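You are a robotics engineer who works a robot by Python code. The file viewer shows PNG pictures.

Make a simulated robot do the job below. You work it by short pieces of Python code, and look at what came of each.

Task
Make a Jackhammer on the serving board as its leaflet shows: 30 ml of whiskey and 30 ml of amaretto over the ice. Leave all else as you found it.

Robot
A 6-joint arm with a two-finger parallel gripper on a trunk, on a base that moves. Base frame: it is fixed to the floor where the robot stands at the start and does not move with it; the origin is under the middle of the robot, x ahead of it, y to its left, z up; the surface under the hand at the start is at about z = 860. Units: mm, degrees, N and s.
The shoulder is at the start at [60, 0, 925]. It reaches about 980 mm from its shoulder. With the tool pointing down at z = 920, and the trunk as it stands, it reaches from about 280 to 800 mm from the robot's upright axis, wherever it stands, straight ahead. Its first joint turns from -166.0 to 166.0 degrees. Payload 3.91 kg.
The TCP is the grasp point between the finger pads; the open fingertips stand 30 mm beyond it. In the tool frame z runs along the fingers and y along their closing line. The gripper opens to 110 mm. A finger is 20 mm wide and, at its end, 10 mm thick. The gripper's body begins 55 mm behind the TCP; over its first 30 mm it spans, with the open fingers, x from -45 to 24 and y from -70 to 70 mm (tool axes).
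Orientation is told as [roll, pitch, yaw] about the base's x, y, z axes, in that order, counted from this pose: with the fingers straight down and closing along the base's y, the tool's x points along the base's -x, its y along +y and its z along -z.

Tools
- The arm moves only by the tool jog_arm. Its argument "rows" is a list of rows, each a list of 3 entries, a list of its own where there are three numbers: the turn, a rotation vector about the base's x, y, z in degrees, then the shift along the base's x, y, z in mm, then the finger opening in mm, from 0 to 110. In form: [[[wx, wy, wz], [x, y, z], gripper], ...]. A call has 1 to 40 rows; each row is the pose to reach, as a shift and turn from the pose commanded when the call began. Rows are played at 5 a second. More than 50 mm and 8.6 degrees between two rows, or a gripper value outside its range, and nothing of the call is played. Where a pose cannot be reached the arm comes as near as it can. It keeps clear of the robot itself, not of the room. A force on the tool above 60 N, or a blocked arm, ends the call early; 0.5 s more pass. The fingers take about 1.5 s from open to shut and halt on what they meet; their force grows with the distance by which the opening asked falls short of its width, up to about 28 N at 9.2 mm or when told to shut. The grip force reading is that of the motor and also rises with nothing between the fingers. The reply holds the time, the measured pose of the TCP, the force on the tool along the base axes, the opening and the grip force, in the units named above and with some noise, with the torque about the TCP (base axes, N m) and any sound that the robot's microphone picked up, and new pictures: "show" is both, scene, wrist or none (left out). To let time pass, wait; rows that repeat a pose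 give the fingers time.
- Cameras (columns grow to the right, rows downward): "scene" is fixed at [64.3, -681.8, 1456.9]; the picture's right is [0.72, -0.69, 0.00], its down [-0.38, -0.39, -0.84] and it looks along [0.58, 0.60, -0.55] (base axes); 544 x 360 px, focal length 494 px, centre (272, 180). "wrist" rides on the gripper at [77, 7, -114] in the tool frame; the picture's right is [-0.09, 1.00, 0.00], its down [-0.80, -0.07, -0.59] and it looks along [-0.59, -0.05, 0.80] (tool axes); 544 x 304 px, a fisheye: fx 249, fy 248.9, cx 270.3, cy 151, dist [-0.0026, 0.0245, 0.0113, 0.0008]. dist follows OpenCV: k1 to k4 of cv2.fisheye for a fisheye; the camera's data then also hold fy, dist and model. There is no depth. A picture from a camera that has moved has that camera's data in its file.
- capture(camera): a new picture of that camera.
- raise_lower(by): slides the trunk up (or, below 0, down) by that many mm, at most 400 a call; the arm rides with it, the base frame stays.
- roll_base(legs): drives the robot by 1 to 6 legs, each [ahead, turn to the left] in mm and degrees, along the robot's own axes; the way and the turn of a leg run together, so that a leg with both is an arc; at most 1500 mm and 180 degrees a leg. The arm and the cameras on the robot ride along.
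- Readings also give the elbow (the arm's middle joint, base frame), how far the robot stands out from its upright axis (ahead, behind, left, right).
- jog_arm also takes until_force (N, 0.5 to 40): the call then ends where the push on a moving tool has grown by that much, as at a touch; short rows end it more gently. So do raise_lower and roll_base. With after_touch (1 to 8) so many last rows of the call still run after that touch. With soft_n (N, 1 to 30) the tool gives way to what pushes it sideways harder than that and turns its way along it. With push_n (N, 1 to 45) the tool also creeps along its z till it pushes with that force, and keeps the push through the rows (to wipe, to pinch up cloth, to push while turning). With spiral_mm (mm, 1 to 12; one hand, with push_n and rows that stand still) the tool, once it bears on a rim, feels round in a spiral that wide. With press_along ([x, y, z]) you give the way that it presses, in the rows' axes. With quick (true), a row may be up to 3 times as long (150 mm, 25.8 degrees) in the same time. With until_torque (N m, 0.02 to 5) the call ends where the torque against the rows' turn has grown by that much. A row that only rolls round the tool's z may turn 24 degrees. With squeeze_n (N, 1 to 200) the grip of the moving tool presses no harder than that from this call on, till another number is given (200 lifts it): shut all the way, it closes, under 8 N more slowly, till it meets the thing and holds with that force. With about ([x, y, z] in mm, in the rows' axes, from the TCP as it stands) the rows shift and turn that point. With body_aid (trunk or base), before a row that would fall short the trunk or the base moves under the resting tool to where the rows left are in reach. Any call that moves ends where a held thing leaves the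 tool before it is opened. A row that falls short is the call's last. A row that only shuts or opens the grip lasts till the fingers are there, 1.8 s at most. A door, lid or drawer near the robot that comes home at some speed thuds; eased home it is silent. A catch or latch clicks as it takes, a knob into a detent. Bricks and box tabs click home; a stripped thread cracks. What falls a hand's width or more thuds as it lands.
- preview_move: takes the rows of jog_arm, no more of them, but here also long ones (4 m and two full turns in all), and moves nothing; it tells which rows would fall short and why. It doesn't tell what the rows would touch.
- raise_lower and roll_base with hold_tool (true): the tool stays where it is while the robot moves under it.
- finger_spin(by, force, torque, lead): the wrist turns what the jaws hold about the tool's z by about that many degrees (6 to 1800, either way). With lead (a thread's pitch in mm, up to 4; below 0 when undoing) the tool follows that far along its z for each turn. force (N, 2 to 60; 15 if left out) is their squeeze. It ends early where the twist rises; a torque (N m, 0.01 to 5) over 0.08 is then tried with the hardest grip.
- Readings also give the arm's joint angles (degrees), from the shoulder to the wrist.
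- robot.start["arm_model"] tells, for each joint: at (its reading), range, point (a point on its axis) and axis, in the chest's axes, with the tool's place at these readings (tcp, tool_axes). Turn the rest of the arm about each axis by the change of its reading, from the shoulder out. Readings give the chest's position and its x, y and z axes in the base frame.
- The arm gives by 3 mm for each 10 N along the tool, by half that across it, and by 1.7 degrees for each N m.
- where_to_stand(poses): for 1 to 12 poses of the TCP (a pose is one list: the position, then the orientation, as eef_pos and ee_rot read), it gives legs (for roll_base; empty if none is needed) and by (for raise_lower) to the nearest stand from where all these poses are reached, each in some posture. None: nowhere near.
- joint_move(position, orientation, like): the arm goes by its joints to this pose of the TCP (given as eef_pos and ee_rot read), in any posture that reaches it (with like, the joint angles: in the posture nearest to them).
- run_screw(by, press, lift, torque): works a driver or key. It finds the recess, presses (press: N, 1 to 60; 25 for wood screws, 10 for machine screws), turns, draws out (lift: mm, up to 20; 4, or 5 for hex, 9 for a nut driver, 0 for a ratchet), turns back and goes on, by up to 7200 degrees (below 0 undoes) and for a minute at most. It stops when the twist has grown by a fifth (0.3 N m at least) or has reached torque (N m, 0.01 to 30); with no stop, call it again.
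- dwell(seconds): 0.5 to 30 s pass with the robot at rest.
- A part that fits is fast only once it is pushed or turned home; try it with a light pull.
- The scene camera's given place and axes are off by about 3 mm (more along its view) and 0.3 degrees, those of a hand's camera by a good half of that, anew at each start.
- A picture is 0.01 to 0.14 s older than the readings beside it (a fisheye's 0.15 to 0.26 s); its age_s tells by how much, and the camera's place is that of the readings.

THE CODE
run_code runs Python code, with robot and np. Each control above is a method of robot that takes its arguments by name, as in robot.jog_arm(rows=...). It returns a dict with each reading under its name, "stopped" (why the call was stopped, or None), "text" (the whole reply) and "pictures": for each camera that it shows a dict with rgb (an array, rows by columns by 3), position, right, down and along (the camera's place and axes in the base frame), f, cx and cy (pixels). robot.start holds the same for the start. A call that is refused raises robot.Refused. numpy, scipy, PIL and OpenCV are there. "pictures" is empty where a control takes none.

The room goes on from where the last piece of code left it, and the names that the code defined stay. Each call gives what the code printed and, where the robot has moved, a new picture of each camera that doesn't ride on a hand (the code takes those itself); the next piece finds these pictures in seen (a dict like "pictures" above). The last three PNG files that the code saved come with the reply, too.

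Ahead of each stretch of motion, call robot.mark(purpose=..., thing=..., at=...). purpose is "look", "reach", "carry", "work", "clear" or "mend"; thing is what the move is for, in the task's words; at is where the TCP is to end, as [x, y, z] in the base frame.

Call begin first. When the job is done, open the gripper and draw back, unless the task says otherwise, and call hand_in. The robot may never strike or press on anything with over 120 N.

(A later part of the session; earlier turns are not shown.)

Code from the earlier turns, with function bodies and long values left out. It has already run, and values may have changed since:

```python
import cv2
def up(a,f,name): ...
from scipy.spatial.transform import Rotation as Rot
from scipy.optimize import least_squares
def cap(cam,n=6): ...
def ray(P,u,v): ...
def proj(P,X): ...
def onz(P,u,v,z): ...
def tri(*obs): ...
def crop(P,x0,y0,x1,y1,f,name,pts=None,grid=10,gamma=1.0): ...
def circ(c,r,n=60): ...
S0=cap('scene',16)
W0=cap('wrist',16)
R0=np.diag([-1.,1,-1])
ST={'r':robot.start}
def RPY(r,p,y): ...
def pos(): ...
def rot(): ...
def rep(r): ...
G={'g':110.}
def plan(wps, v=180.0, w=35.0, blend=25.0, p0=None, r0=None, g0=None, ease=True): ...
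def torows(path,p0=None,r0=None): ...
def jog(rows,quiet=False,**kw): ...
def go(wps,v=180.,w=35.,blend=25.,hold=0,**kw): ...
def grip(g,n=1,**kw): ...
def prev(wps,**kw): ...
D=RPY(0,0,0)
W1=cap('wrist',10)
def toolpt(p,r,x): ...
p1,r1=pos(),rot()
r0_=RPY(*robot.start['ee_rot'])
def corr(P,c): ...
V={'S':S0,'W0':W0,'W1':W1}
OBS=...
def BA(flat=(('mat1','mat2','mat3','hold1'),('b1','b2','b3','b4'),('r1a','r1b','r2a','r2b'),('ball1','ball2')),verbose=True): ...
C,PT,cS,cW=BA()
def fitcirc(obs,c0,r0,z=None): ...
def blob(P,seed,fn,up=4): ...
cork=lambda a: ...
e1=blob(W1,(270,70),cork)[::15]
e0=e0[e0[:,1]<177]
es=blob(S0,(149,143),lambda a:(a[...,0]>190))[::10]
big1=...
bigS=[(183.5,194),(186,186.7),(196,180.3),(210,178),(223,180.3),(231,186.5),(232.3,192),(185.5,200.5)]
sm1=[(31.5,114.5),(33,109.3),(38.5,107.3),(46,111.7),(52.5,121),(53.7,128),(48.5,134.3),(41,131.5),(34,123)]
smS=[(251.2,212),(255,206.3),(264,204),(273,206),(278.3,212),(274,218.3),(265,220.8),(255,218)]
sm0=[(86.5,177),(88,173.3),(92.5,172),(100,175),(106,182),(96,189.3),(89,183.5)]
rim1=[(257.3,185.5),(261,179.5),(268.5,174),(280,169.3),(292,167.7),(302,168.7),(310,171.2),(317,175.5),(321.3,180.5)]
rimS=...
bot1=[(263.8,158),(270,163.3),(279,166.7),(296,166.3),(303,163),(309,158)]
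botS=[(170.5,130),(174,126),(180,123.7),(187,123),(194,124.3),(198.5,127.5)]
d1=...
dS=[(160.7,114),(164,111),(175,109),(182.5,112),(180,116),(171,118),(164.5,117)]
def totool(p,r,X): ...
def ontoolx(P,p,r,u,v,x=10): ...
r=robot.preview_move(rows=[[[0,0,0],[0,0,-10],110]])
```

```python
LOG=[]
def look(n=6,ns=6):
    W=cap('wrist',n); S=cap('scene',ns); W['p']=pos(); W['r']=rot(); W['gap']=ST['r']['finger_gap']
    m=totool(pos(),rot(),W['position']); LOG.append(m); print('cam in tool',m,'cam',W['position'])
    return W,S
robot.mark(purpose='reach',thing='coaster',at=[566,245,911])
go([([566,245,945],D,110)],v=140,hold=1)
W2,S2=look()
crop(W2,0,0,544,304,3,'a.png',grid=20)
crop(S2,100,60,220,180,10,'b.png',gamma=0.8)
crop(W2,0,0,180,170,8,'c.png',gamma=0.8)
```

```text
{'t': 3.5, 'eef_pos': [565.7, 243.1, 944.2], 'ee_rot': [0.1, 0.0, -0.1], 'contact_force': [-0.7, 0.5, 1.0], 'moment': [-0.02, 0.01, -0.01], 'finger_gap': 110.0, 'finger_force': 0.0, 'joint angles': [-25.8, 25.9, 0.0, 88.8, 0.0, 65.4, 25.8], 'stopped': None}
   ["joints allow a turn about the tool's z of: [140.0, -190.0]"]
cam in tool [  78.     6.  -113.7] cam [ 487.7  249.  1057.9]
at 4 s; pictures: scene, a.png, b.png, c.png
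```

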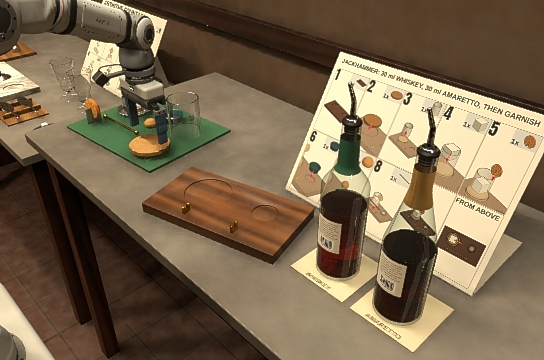

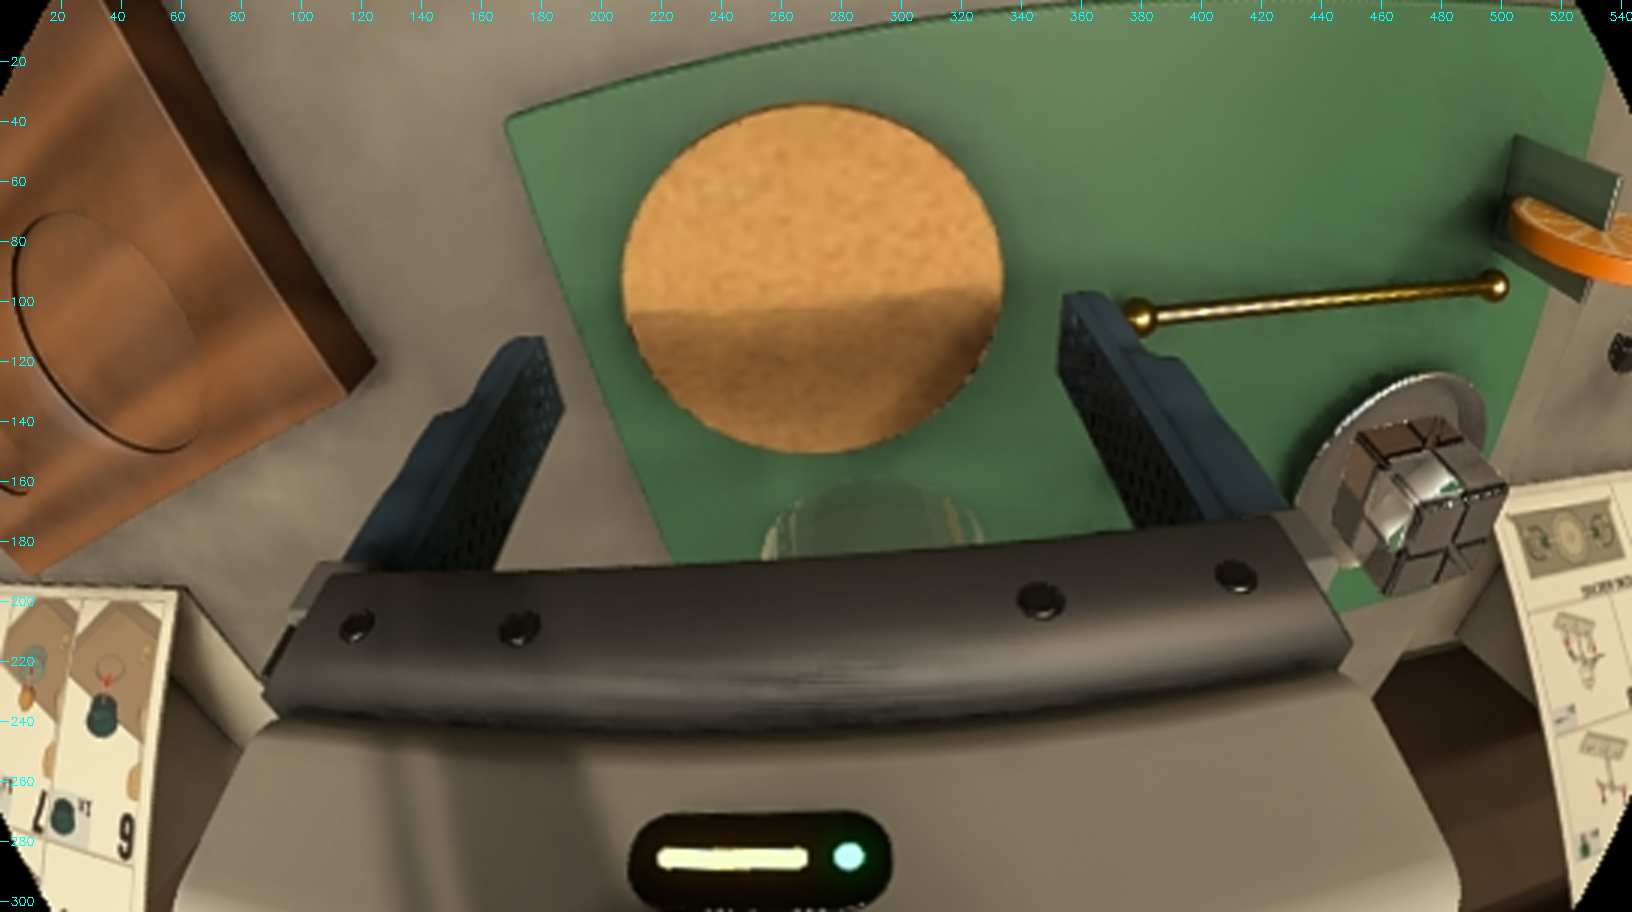

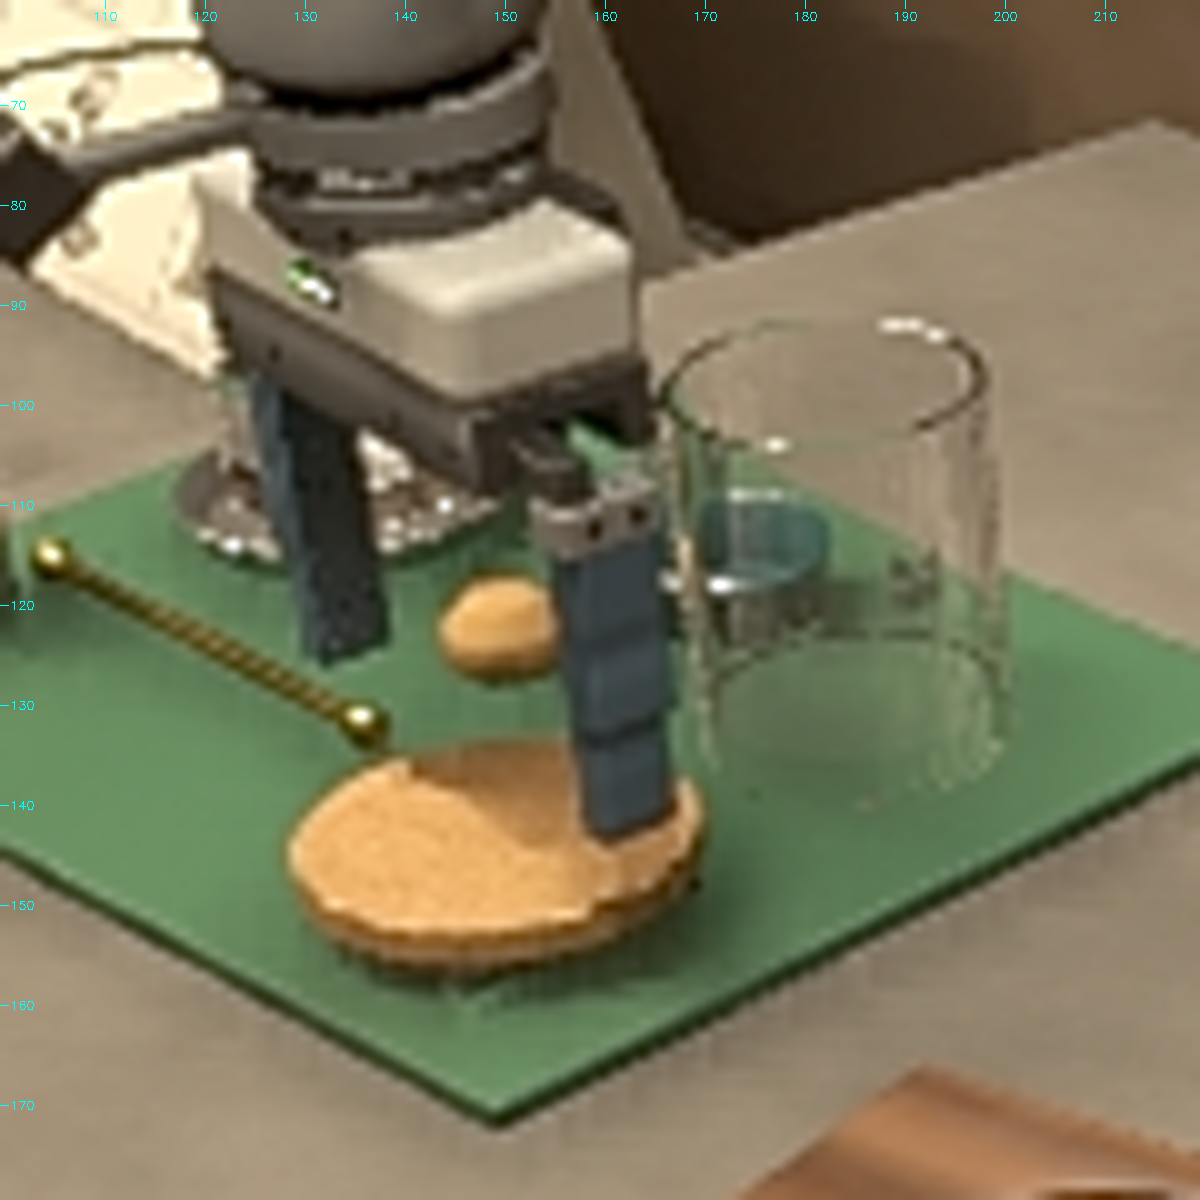

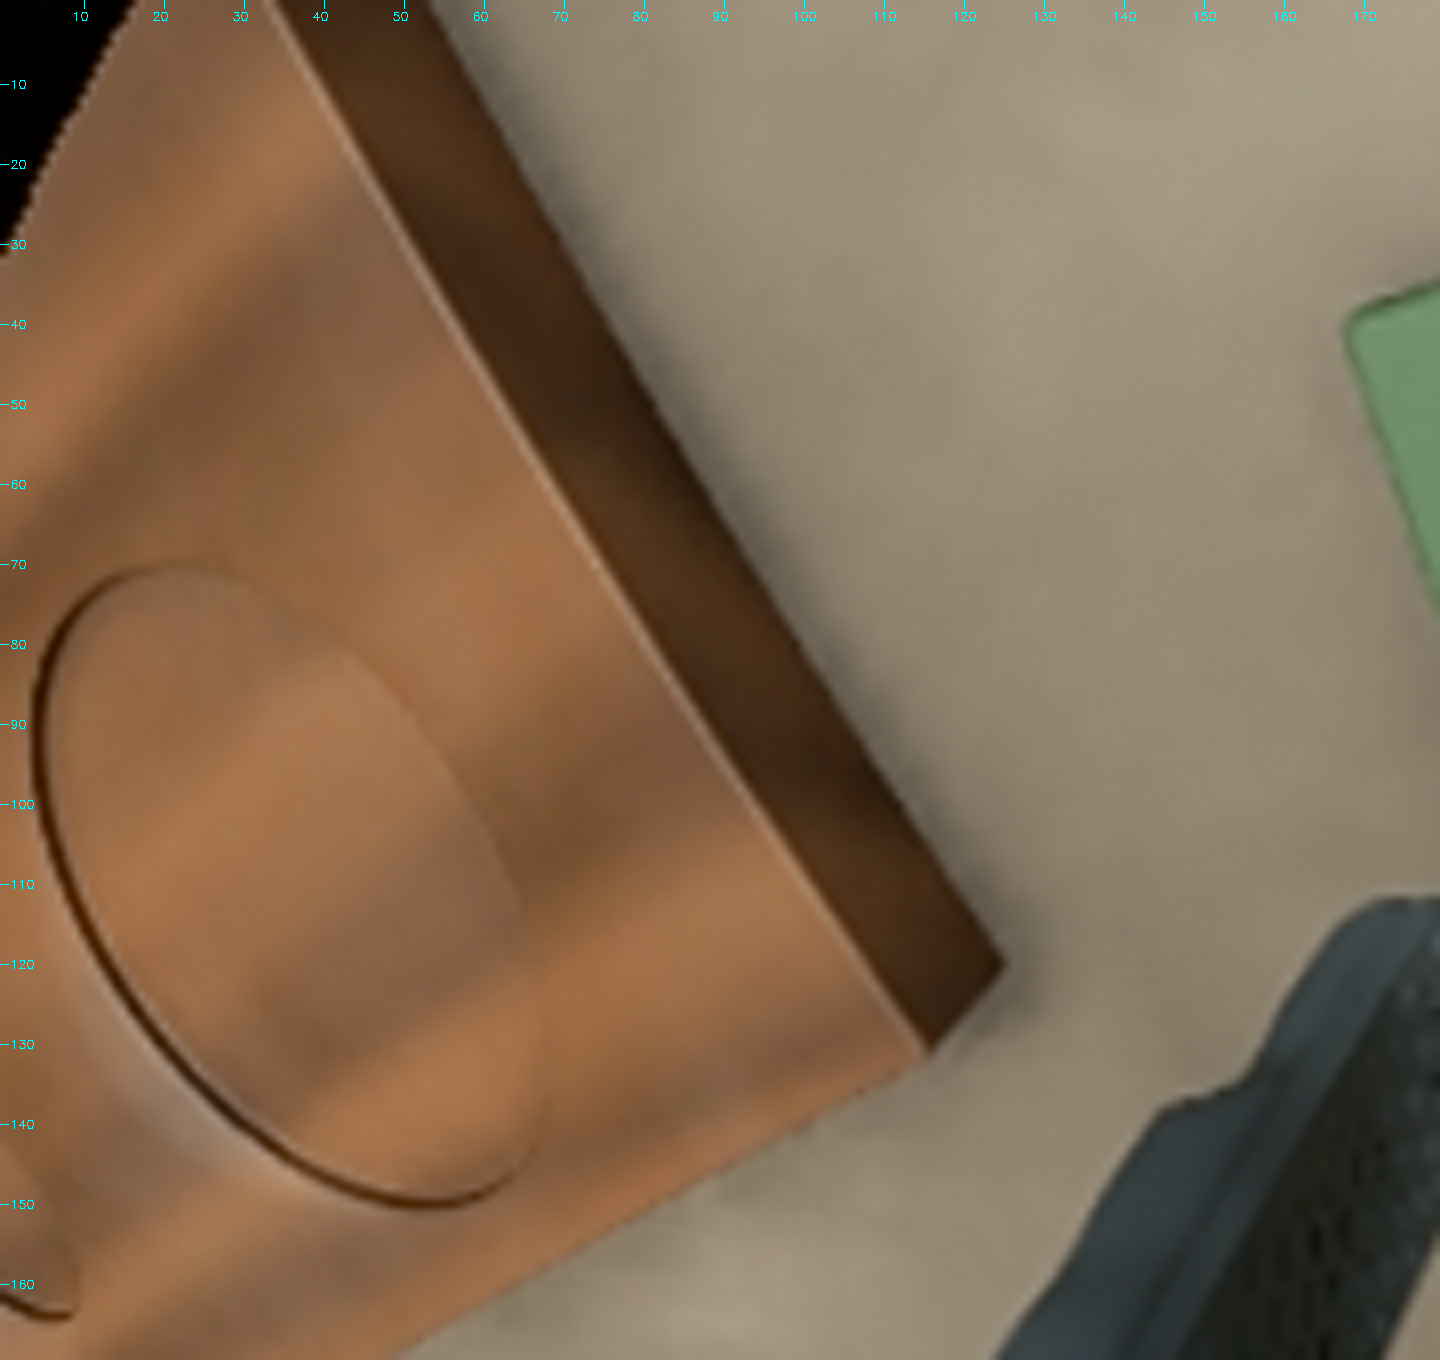

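```python
V['W2']=W2
OBS['mat1']['W2']=(167.5,40); OBS['b2']['W2']=(115.8,131.3); OBS['b2low']['W2']=(125.2,120); OBS['b4']['W2']=(10.5,191.3)
OBS['ball1']['W2']=(379.8,105.2); OBS['ball2']['W2']=(497.3,94.8); OBS['hold1']['W2']=(504.3,44.3)
MOUNT=np.array([77.2,6.0,-113.4])
def tcp_of(W): return W['position']-W['r'].as_matrix()@R0@MOUNT
W0['r']=r0_;W1['r']=r1
KNOWN=[]
for W,uvs in ((W0,[(86.5,125.3),(96,122)]),(W1,[(150.3,105),(158.3,102.3)]),(W2,[(159.3,143.7),(167.3,140.8)])):
    for x,uv in zip((10,-10),uvs): KNOWN.append(('S',toolpt(tcp_of(W),W['r'],[x,-65,30]),uv))
for x,uv in zip((10,-10),[(131.8,126),(138.7,123.6)]): KNOWN.append(('S',toolpt(tcp_of(W2),W2['r'],[x,56.5,30]),uv))
for k,W in (('W0',W0),('W1',W1),('W2',W2)):
    for x,uv in (([10,56.5,30],(353.8,97.5)),([10,-56.5,30],(180.5,111.6))): KNOWN.append((k,toolpt(tcp_of(W),W['r'],x),uv))
C,PT,cS,cW=BA()
e2=blob(W2,(270,70),cork)[::20]
print('coaster',fitcirc([(C['W1'],e1),(C['W0'],e0),(C['S'],es),(C['W2'],e2)],[565,243,880],48))
print('coaster W only',fitcirc([(C['W1'],e1),(C['W0'],e0),(C['W2'],e2)],[565,243,880],48))
big2=[(3.5,92),(5.5,80),(12,72),(22,69.8),(35,74),(52,88),(63,108),(68,134),(64,146.5),(53,150.6),(40,147.5),(25,137.5),(12,121),(5.5,105)]
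print('big',fitcirc([(C['W1'],big1),(C['S'],bigS),(C['W2'],big2)],[540,0,880],48))
print(tcp_of(W2))
```

```text
scene [8.12, 2.01, -4.87, -0.38, 0.05, -0.06] wrist [3.13, -0.95, 1.58, 0.01, 0.0, 0.06] 39.75594530094957
mat1 [514.2 169.4 864.9] [('S', [-0.1, -0.0]), ('W0', [0.1, 0.1]), ('W1', [-0.7, -0.4]), ('W2', [0.2, 0.2])]
mat2 [477.8 509.9 864.8] [('S', [-0.5, -0.5]), ('W0', [0.2, 0.2]), ('W1', [-0.5, -0.1])]
mat3 [737.1 537.7 864.9] [('S', [0.2, 0.4]), ('W1', [0.2, -0.0])]
ball1 [583.1 337.5 873. ] [('S', [0.2, -0.1]), ('W0', [0.2, -0.2]), ('W1', [0.3, -0.3]), ('W2', [-0.3, 0.2])]
ball2 [572.8 478.3 872.9] [('S', [0.1, -0.2]), ('W1', [-0.1, -0.3]), ('W2', [0.1, 0.2])]
b1 [427.3  56.8 879.7] [('S', [-0.3, 0.0]), ('W0', [-0.1, 0.2])]
b2 [581.9  99.  879.8] [('S', [-0.0, 0.3]), ('W0', [-0.1, 0.7]), ('W1', [-0.1, -0.0]), ('W2', [0.2, -0.2])]
b3 [ 508.6 -233.   879.8] [('S', [-0.0, 0.2]), ('W0', [0.1, 0.0])]
b4 [ 661.9 -190.8  879.7] [('S', [-0.0, -0.1]), ('W1', [-0.1, -0.1]), ('W2', [-0.1, 0.2])]
b2low [581.6  98.6 859.1] [('W0', [0.3, 0.0]), ('W1', [-0.5, 0.1]), ('W2', [0.1, -0.1])]
b1low [427.6  56.3 859.5] [('S', [-0.1, 0.0]), ('W0', [0.0, 0.0])]
r1a [466.6 -31.4 897.3] [('S', [0.3, -0.0]), ('W0', [-0.0, -0.3]), ('W1', [0.1, -0.0])]
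r1b [481.2 -26.9 897.1] [('S', [0.2, -0.2]), ('W0', [0.0, 0.2]), ('W1', [-0.0, -0.3])]
r2a [ 496.5 -137.5  897.2] [('S', [-0.1, -0.1]), ('W0', [-0.5, 0.0]), ('W1', [0.2, 0.0])]
r2b [ 510.5 -133.8  897.2] [('S', [0.1, -0.1]), ('W0', [0.0, 0.0]), ('W1', [-0.0, -0.2])]
hold1 [522.  475.5 864.9] [('S', [-0.3, 0.2]), ('W0', [0.0, -0.1]), ('W1', [0.0, -0.1]), ('W2', [-0.1, 0.2])]
card [ 641.7 -257.   863. ] [('W0', [0.2, -0.2]), ('W1', [-0.2, 0.2])]
[[-0.2, 0.8], [0.2, 0.8], [0.3, 0.2], [0.3, 0.2], [0.3, 0.0], [-0.1, -0.1], [-0.5, -0.5], [-0.0, -0.8], [-0.7, -0.1], [0.1, -0.5], [0.1, 2.7], [1.2, 2.3], [0.6, -0.5], [-1.2, -0.5]]
coaster (array([565.4, 245.6,  47.5, 885.8]), 0.4077718020612867)
coaster W only (array([565.2, 245.7,  47.4, 886.4]), 0.42668842660613315)
big (array([545.8,  -3.8,  49.2, 880.3]), 0.38770649677920577)
[564.9 243.1 944.5]
at 4 s; pictures: none, as the robot has not moved
```

```python
def rel(d,g=None,n=None,v=60,rv=(0,0,0),**kw):
    p=pos();r=rot()
    return go([(p+np.array(d,float),Rot.from_rotvec(np.radians(rv))*r,g)],v=v,**kw)
rel([0.4,2.3,-34],106,v=70)
grip(80,squeeze_n=14)
W3,S3=look()
crop(W3,150,20,400,200,6,'a.png',grid=20)
crop(S3,110,110,190,170,14,'b.png',gamma=0.8)
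e3=blob(W3,(270,70),cork)[::20]
print(fitcirc([(corr(W3,cW),e3)],[565,243,886],47.5,z=886),tcp_of(W3))
```

```text
{'t': 4.8, 'eef_pos': [565.1, 246.3, 908.8], 'ee_rot': [0.1, 0.0, -0.1], 'contact_force': [0.5, 0.0, 0.3], 'moment': [-0.02, 0.02, -0.01], 'finger_gap': 105.9, 'finger_force': 0.1, 'joint angles': [-25.9, 27.8, 0.0, 91.4, 0.0, 60.9, 25.9], 'stopped': None}
   ["joints allow a turn about the tool's z of: [140.0, -190.0]"]
{'t': 6.0, 'eef_pos': [565.3, 246.4, 909.3], 'ee_rot': [0.1, 0.0, -0.1], 'contact_force': [-0.8, -0.2, 0.9], 'moment': [-0.01, 0.01, -0.01], 'finger_gap': 92.1, 'finger_force': 12.3, 'joint angles': [-25.9, 27.8, 0.0, 91.3, 0.0, 60.9, 25.9], 'stopped': None}
   ['mean force: [-0.2, 0.03, 0.61]', "joints allow a turn about the tool's z of: [140.0, -190.0]"]
cam in tool [  77.     4.7 -114.5] cam [ 488.3  251.  1023.8]
(array([565.1, 245. ,  47.9]), 1.291312316329212) [565.5 245.1 910.4]
at 6 s; pictures: scene, a.png, b.png
```

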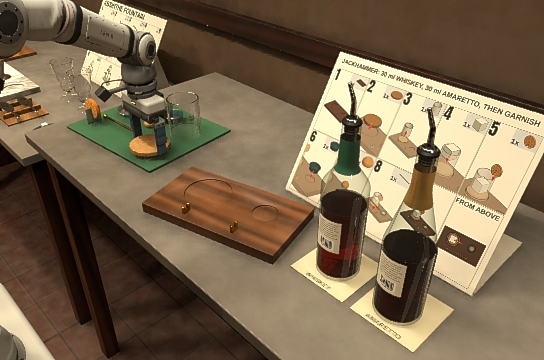

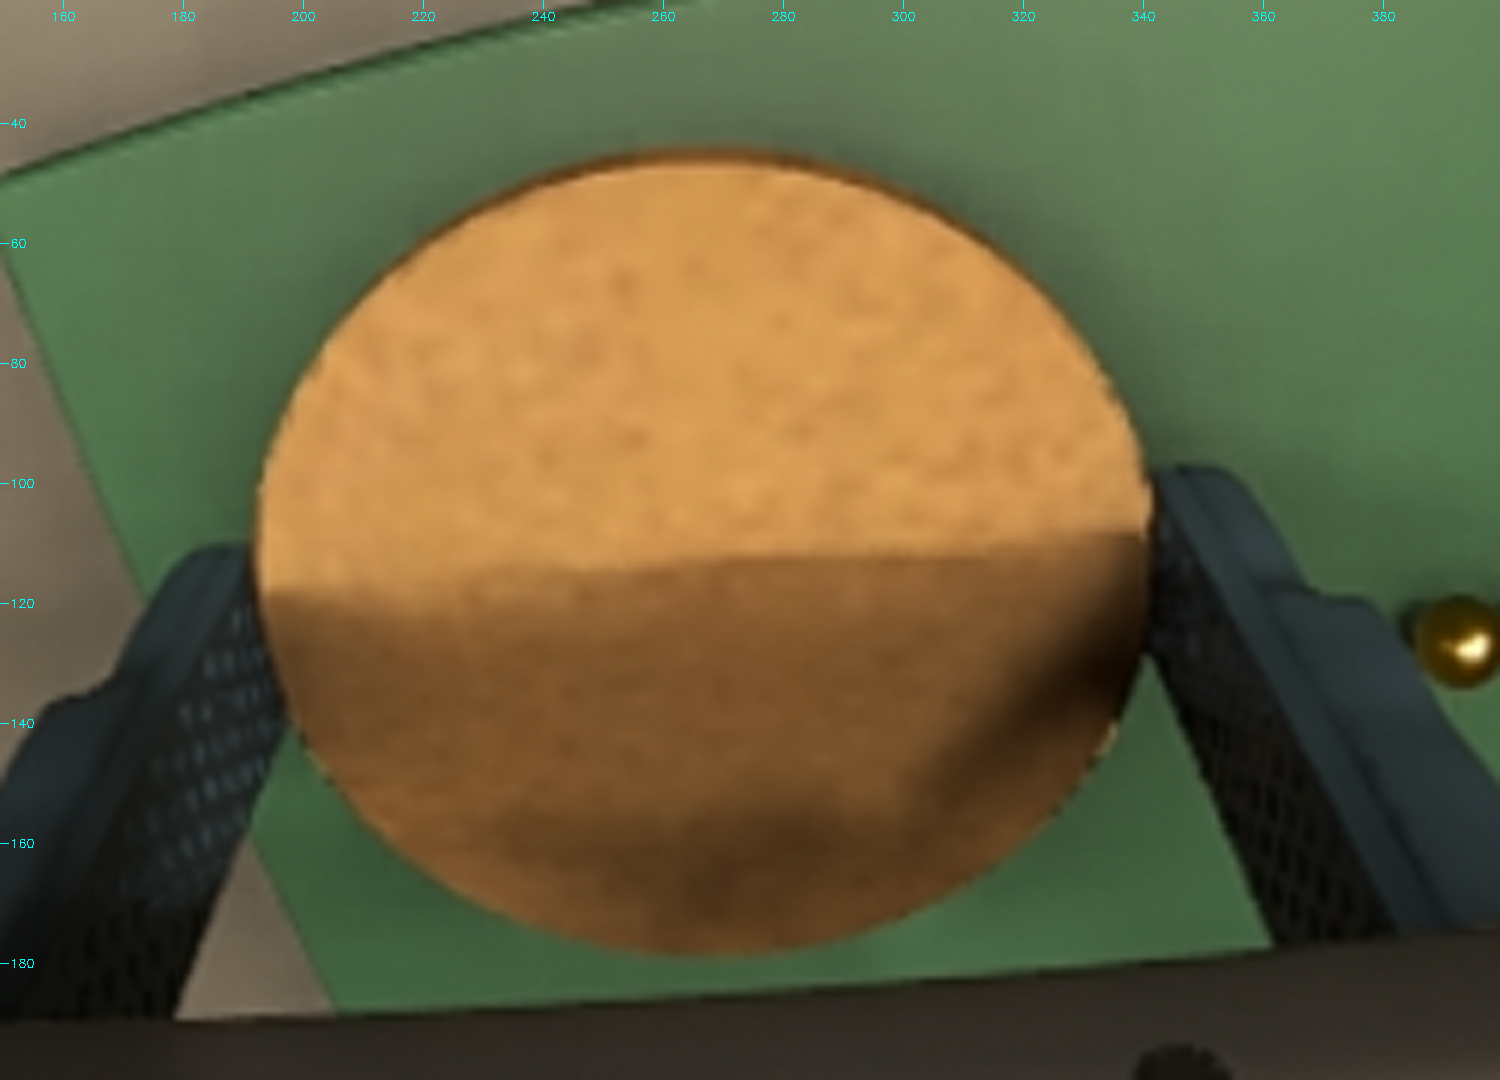

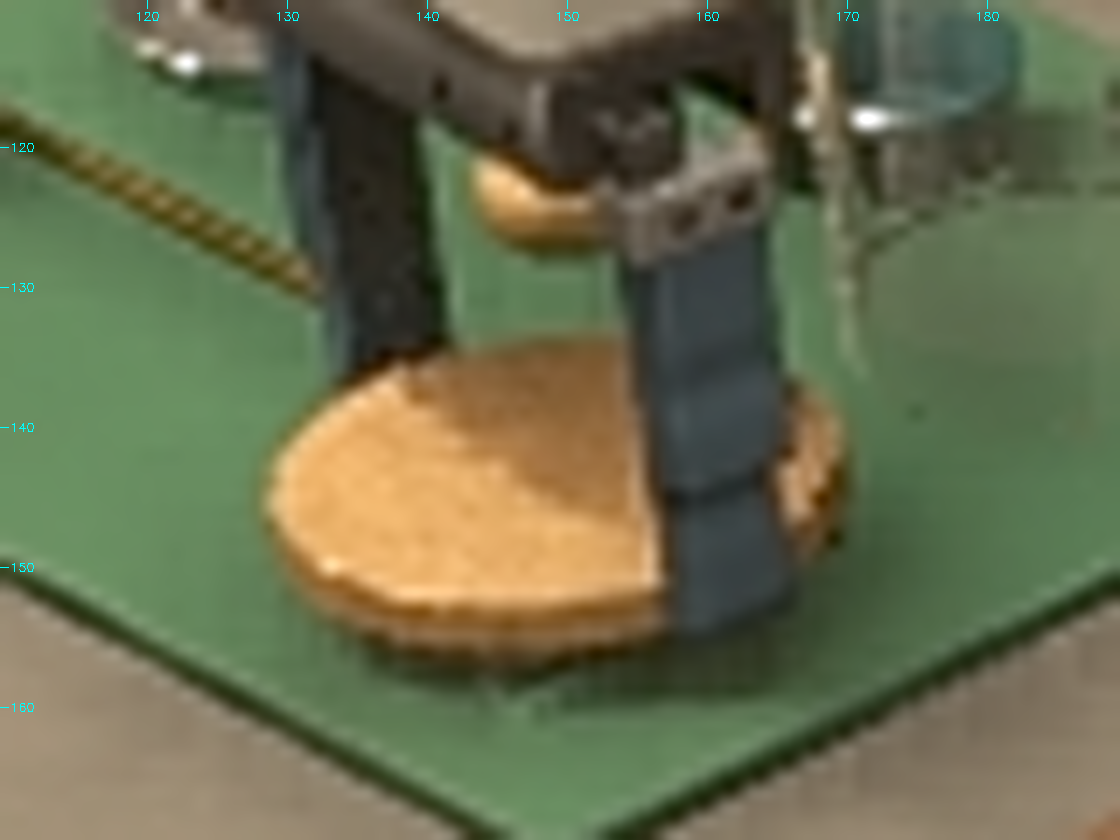

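```python
robot.mark(purpose='carry',thing='coaster',at=[546,-4,908])
go([([565,245,945],D),([549,40,950],D),([546,-3.5,928],D)],v=170,blend=30,hold=1)
W4,S4=look()
Wc=corr(W4,cW)
crop(Wc,0,0,544,304,3,'a.png',grid=20,pts=[circ([545.8,-3.8,880],49.2,40),circ([583,-136,880],26,30)]+[PT[k] for k in PT])
crop(corr(S4,cS),165,140,255,220,12,'b.png',gamma=0.8)
crop(Wc,150,0,400,200,6,'c.png',grid=20,gamma=0.8)
print(tcp_of(W4))
```

```text
{'t': 8.7, 'eef_pos': [546.4, -2.8, 928.2], 'ee_rot': [-0.4, 0.0, 0.4], 'contact_force': [0.9, 0.6, -0.5], 'moment': [0.04, 0.0, 0.0], 'finger_gap': 92.1, 'finger_force': 12.6, 'joint angles': [0.2, 16.8, 0.0, 105.1, -0.6, 58.1, -0.5], 'stopped': None}
   ["joints allow a turn about the tool's z of: [170.0, -170.0]"]
cam in tool [  77.1    4.4 -112.7] cam [ 469.3    1.8 1040.9]
[546.5  -4.5 927.5]
at 9 s; pictures: scene, a.png, b.png, c.png
```

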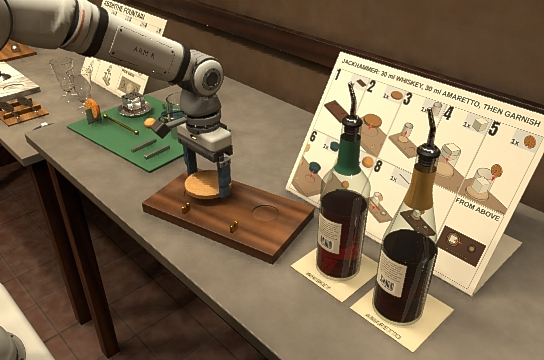

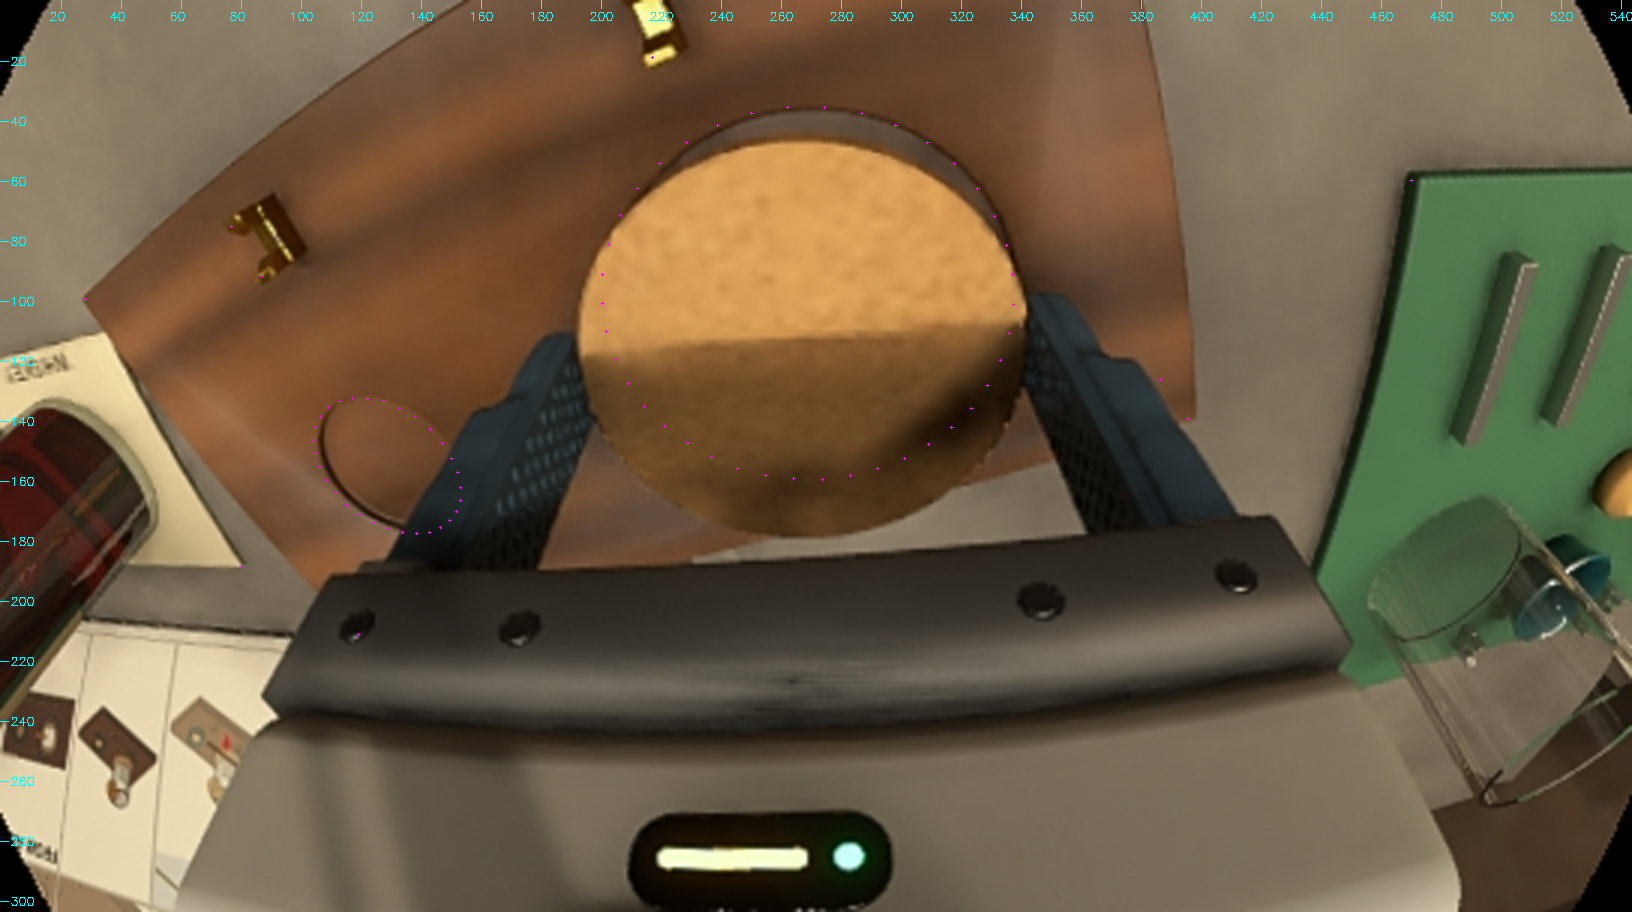

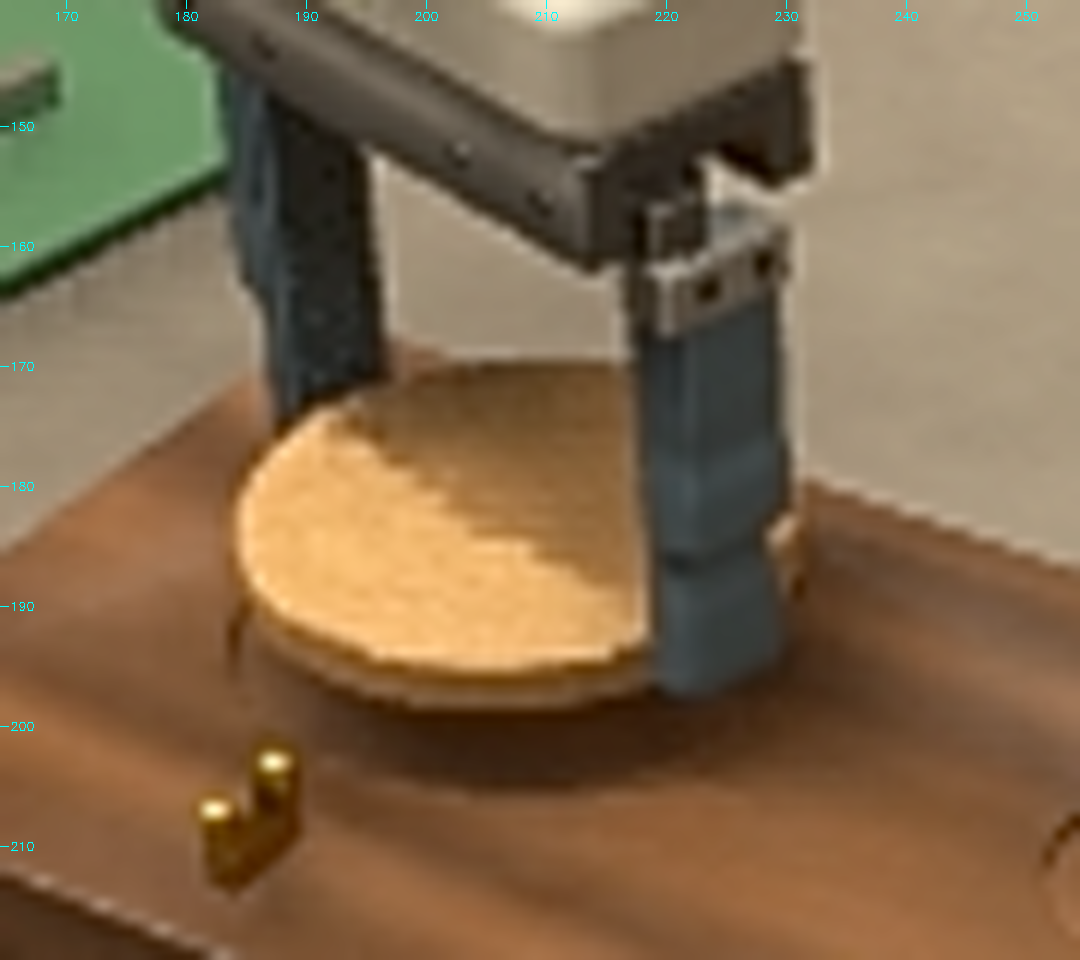

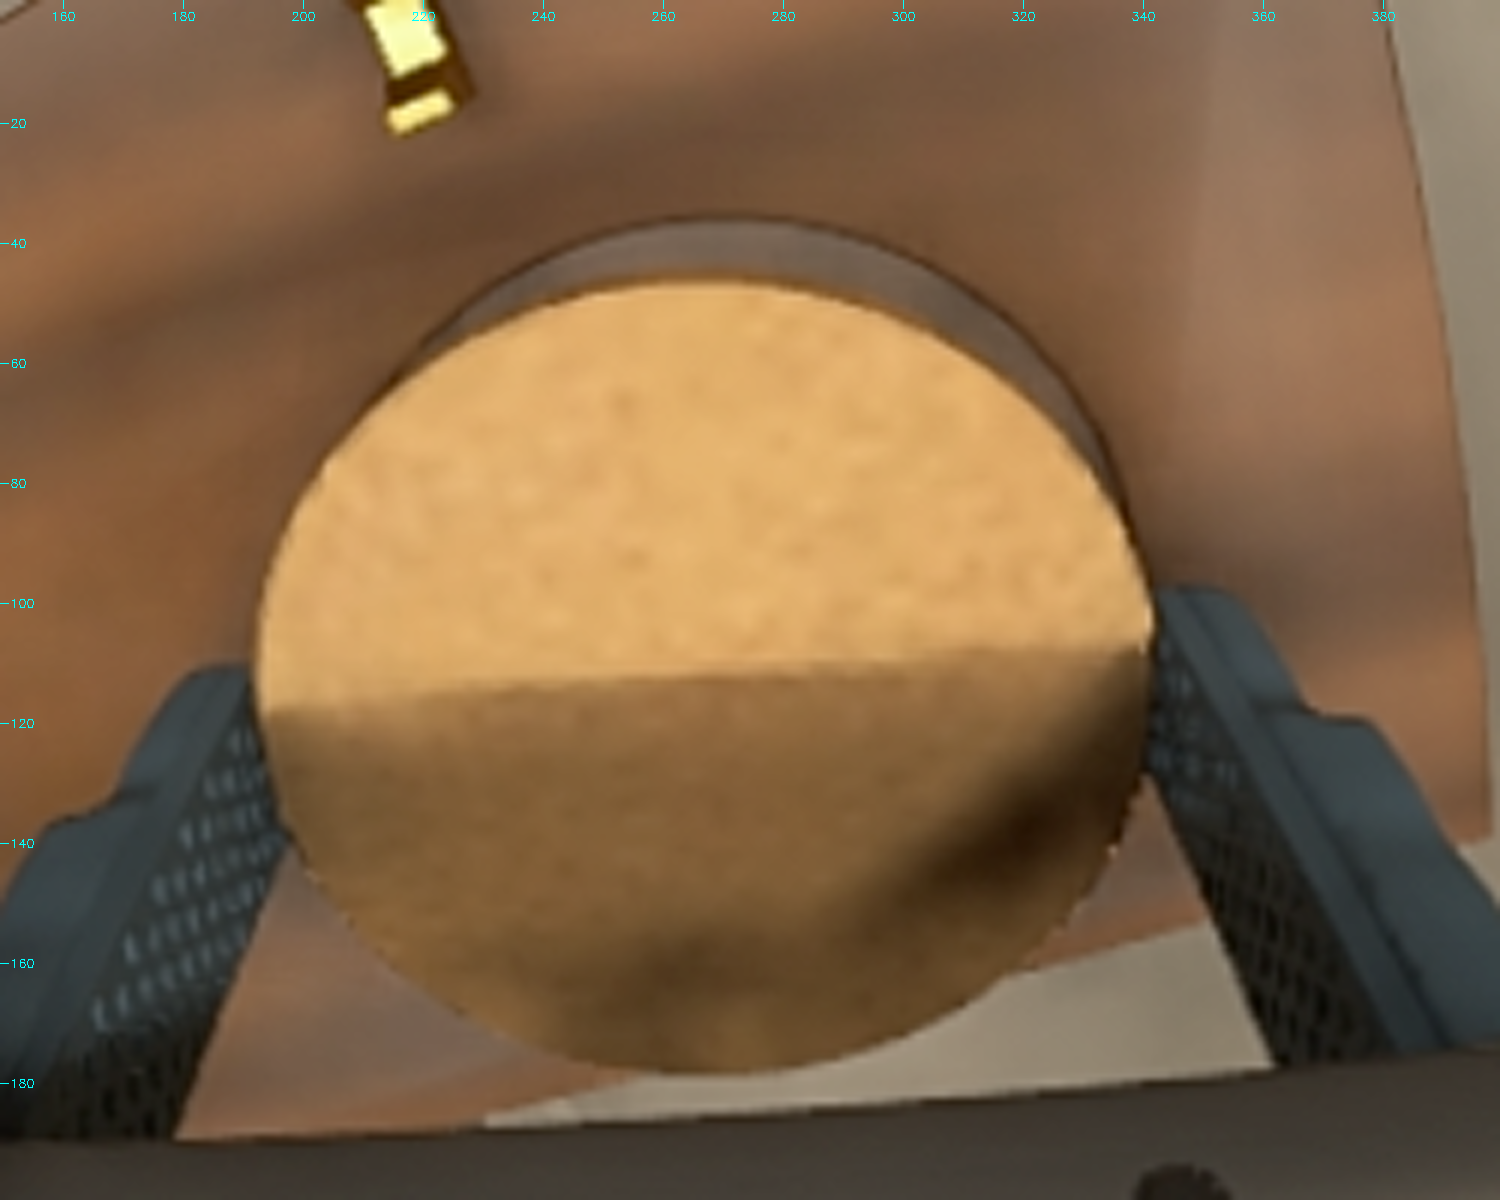

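```python
rec4=[(214,64),(224,53.7),(240,42.5),(255,37),(270,35.3),(285,37),(300,41.8),(315,51.5),(326,64),(333,76),(338,89)]
print('recess',fitcirc([(Wc,rec4)],[546,-4,880],49,z=880))
co4=[(192,110),(194,95),(203,77),(220,60),(240,50),(265,46.3),(290,49.5),(310,58),(327,73),(337,88),(341.7,105),(339,130),(328,152),(310,167),(290,175.5),(268,178.3),(245,175.8),(222,166.5),(203,147),(194.5,128)]
print('coaster',fitcirc([(Wc,co4)],[546,-4,903],47.5,z=903.3))
print('coaster free',fitcirc([(Wc,co4)],[546,-4,903],47.5,z=904.3))
crop(W4,440,150,544,304,9,'a.png',gamma=0.7)
```

```text
recess (array([544.8,  -2.3,  47.7]), 0.4967965830508201)
coaster (array([546.7,  -4.8,  48. ]), 0.3735386196063887)
coaster free (array([546.1,  -4.7,  47.7]), 0.373538620089811)
at 9 s; pictures: a.png
```

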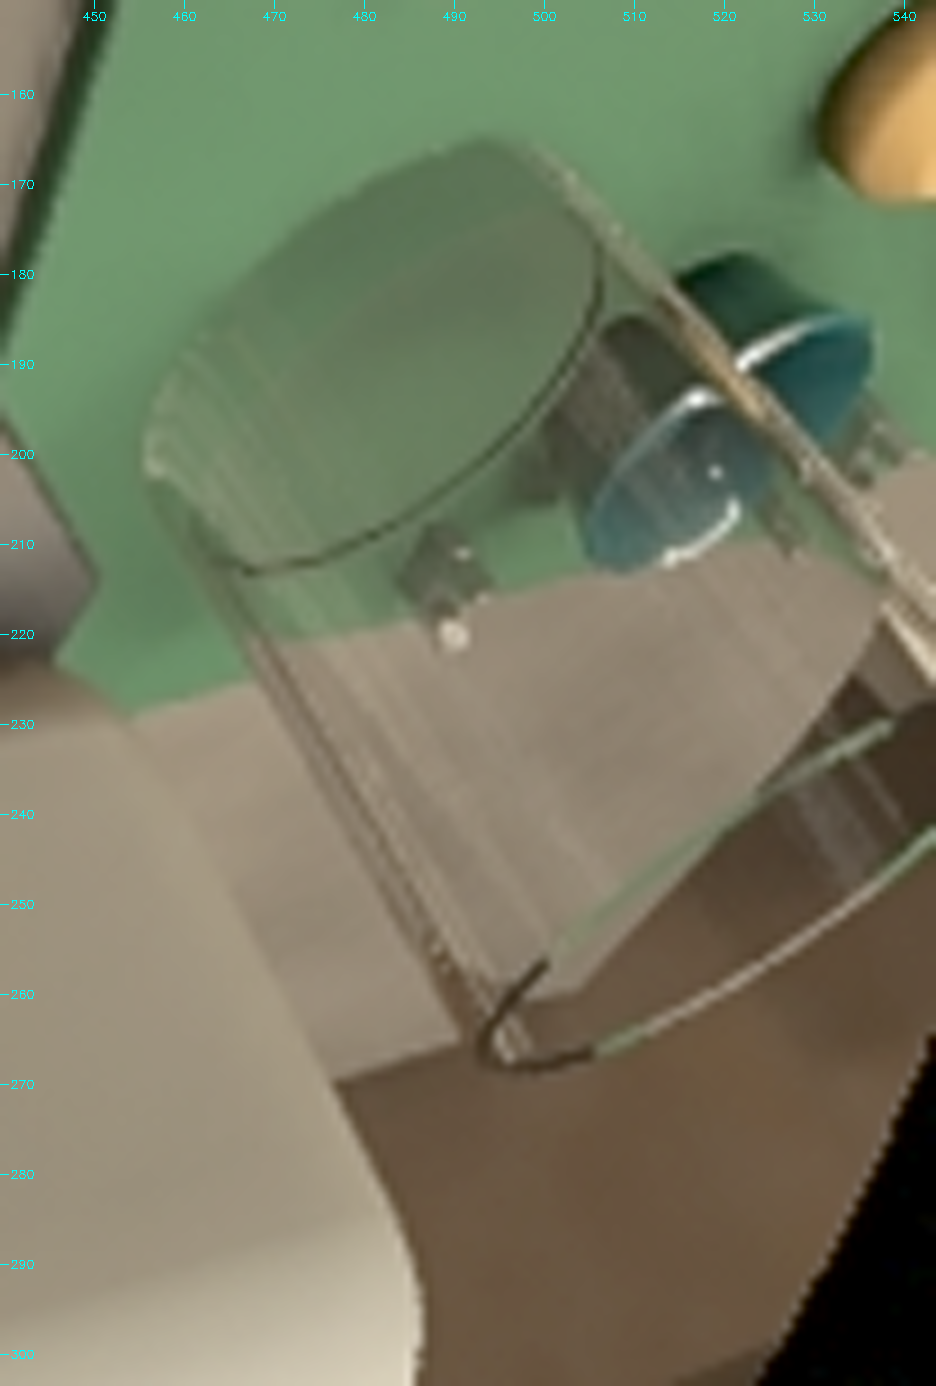

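```python
def lower(d,fast,slow,step=1.0,f=3.0,rv=(0,0,0),**kw):
    g=G['g']; rows=[]
    n=max(1,int(np.ceil(fast/4.8)))
    for i in range(1,n+1):
        s=min(1,i/max(1,n-1)); rows.append([(np.array(rv)*s).tolist(),[d[0]*s,d[1]*s,-fast*i/n],g])
    for i in range(1,int(round(slow/step))+1): rows.append([list(rv),[d[0],d[1],-fast-i*step],g])
    return jog(rows,until_force=f,**kw)
lower([-0.6,2.0],14,8)
W5,S5=look()
Wc=corr(W5,cW)
crop(corr(S5,cS),165,150,255,220,12,'b.png',gamma=0.8)
crop(Wc,150,0,400,200,6,'c.png',grid=20,gamma=0.8)
print(tcp_of(W5))
```

```text
{'t': 10.8, 'eef_pos': [545.8, -1.0, 913.1], 'ee_rot': [-0.3, 0.0, 0.4], 'contact_force': [0.1, -1.1, 0.2], 'moment': [0.03, -0.01, -0.03], 'finger_gap': 92.1, 'finger_force': 12.4, 'joint angles': [0.0, 17.8, 0.0, 106.4, -0.3, 55.7, -0.4], 'stopped': "stopped in row 8: the force on the tool changed by as much as was asked; the commanded pose now lies on the row's line, as far along as the tool got"}
   ["joints allow a turn about the tool's z of: [170.0, -170.0]", "stopped in row 8: the force on the tool changed by as much as was asked; the commanded pose now lies on the row's line, as far along as the tool got"]
cam in tool [  77.8    6.  -113.2] cam [ 468.     5.  1026.3]
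[545.2  -1.1 912.9]
at 11 s; pictures: scene, b.png, c.png
```

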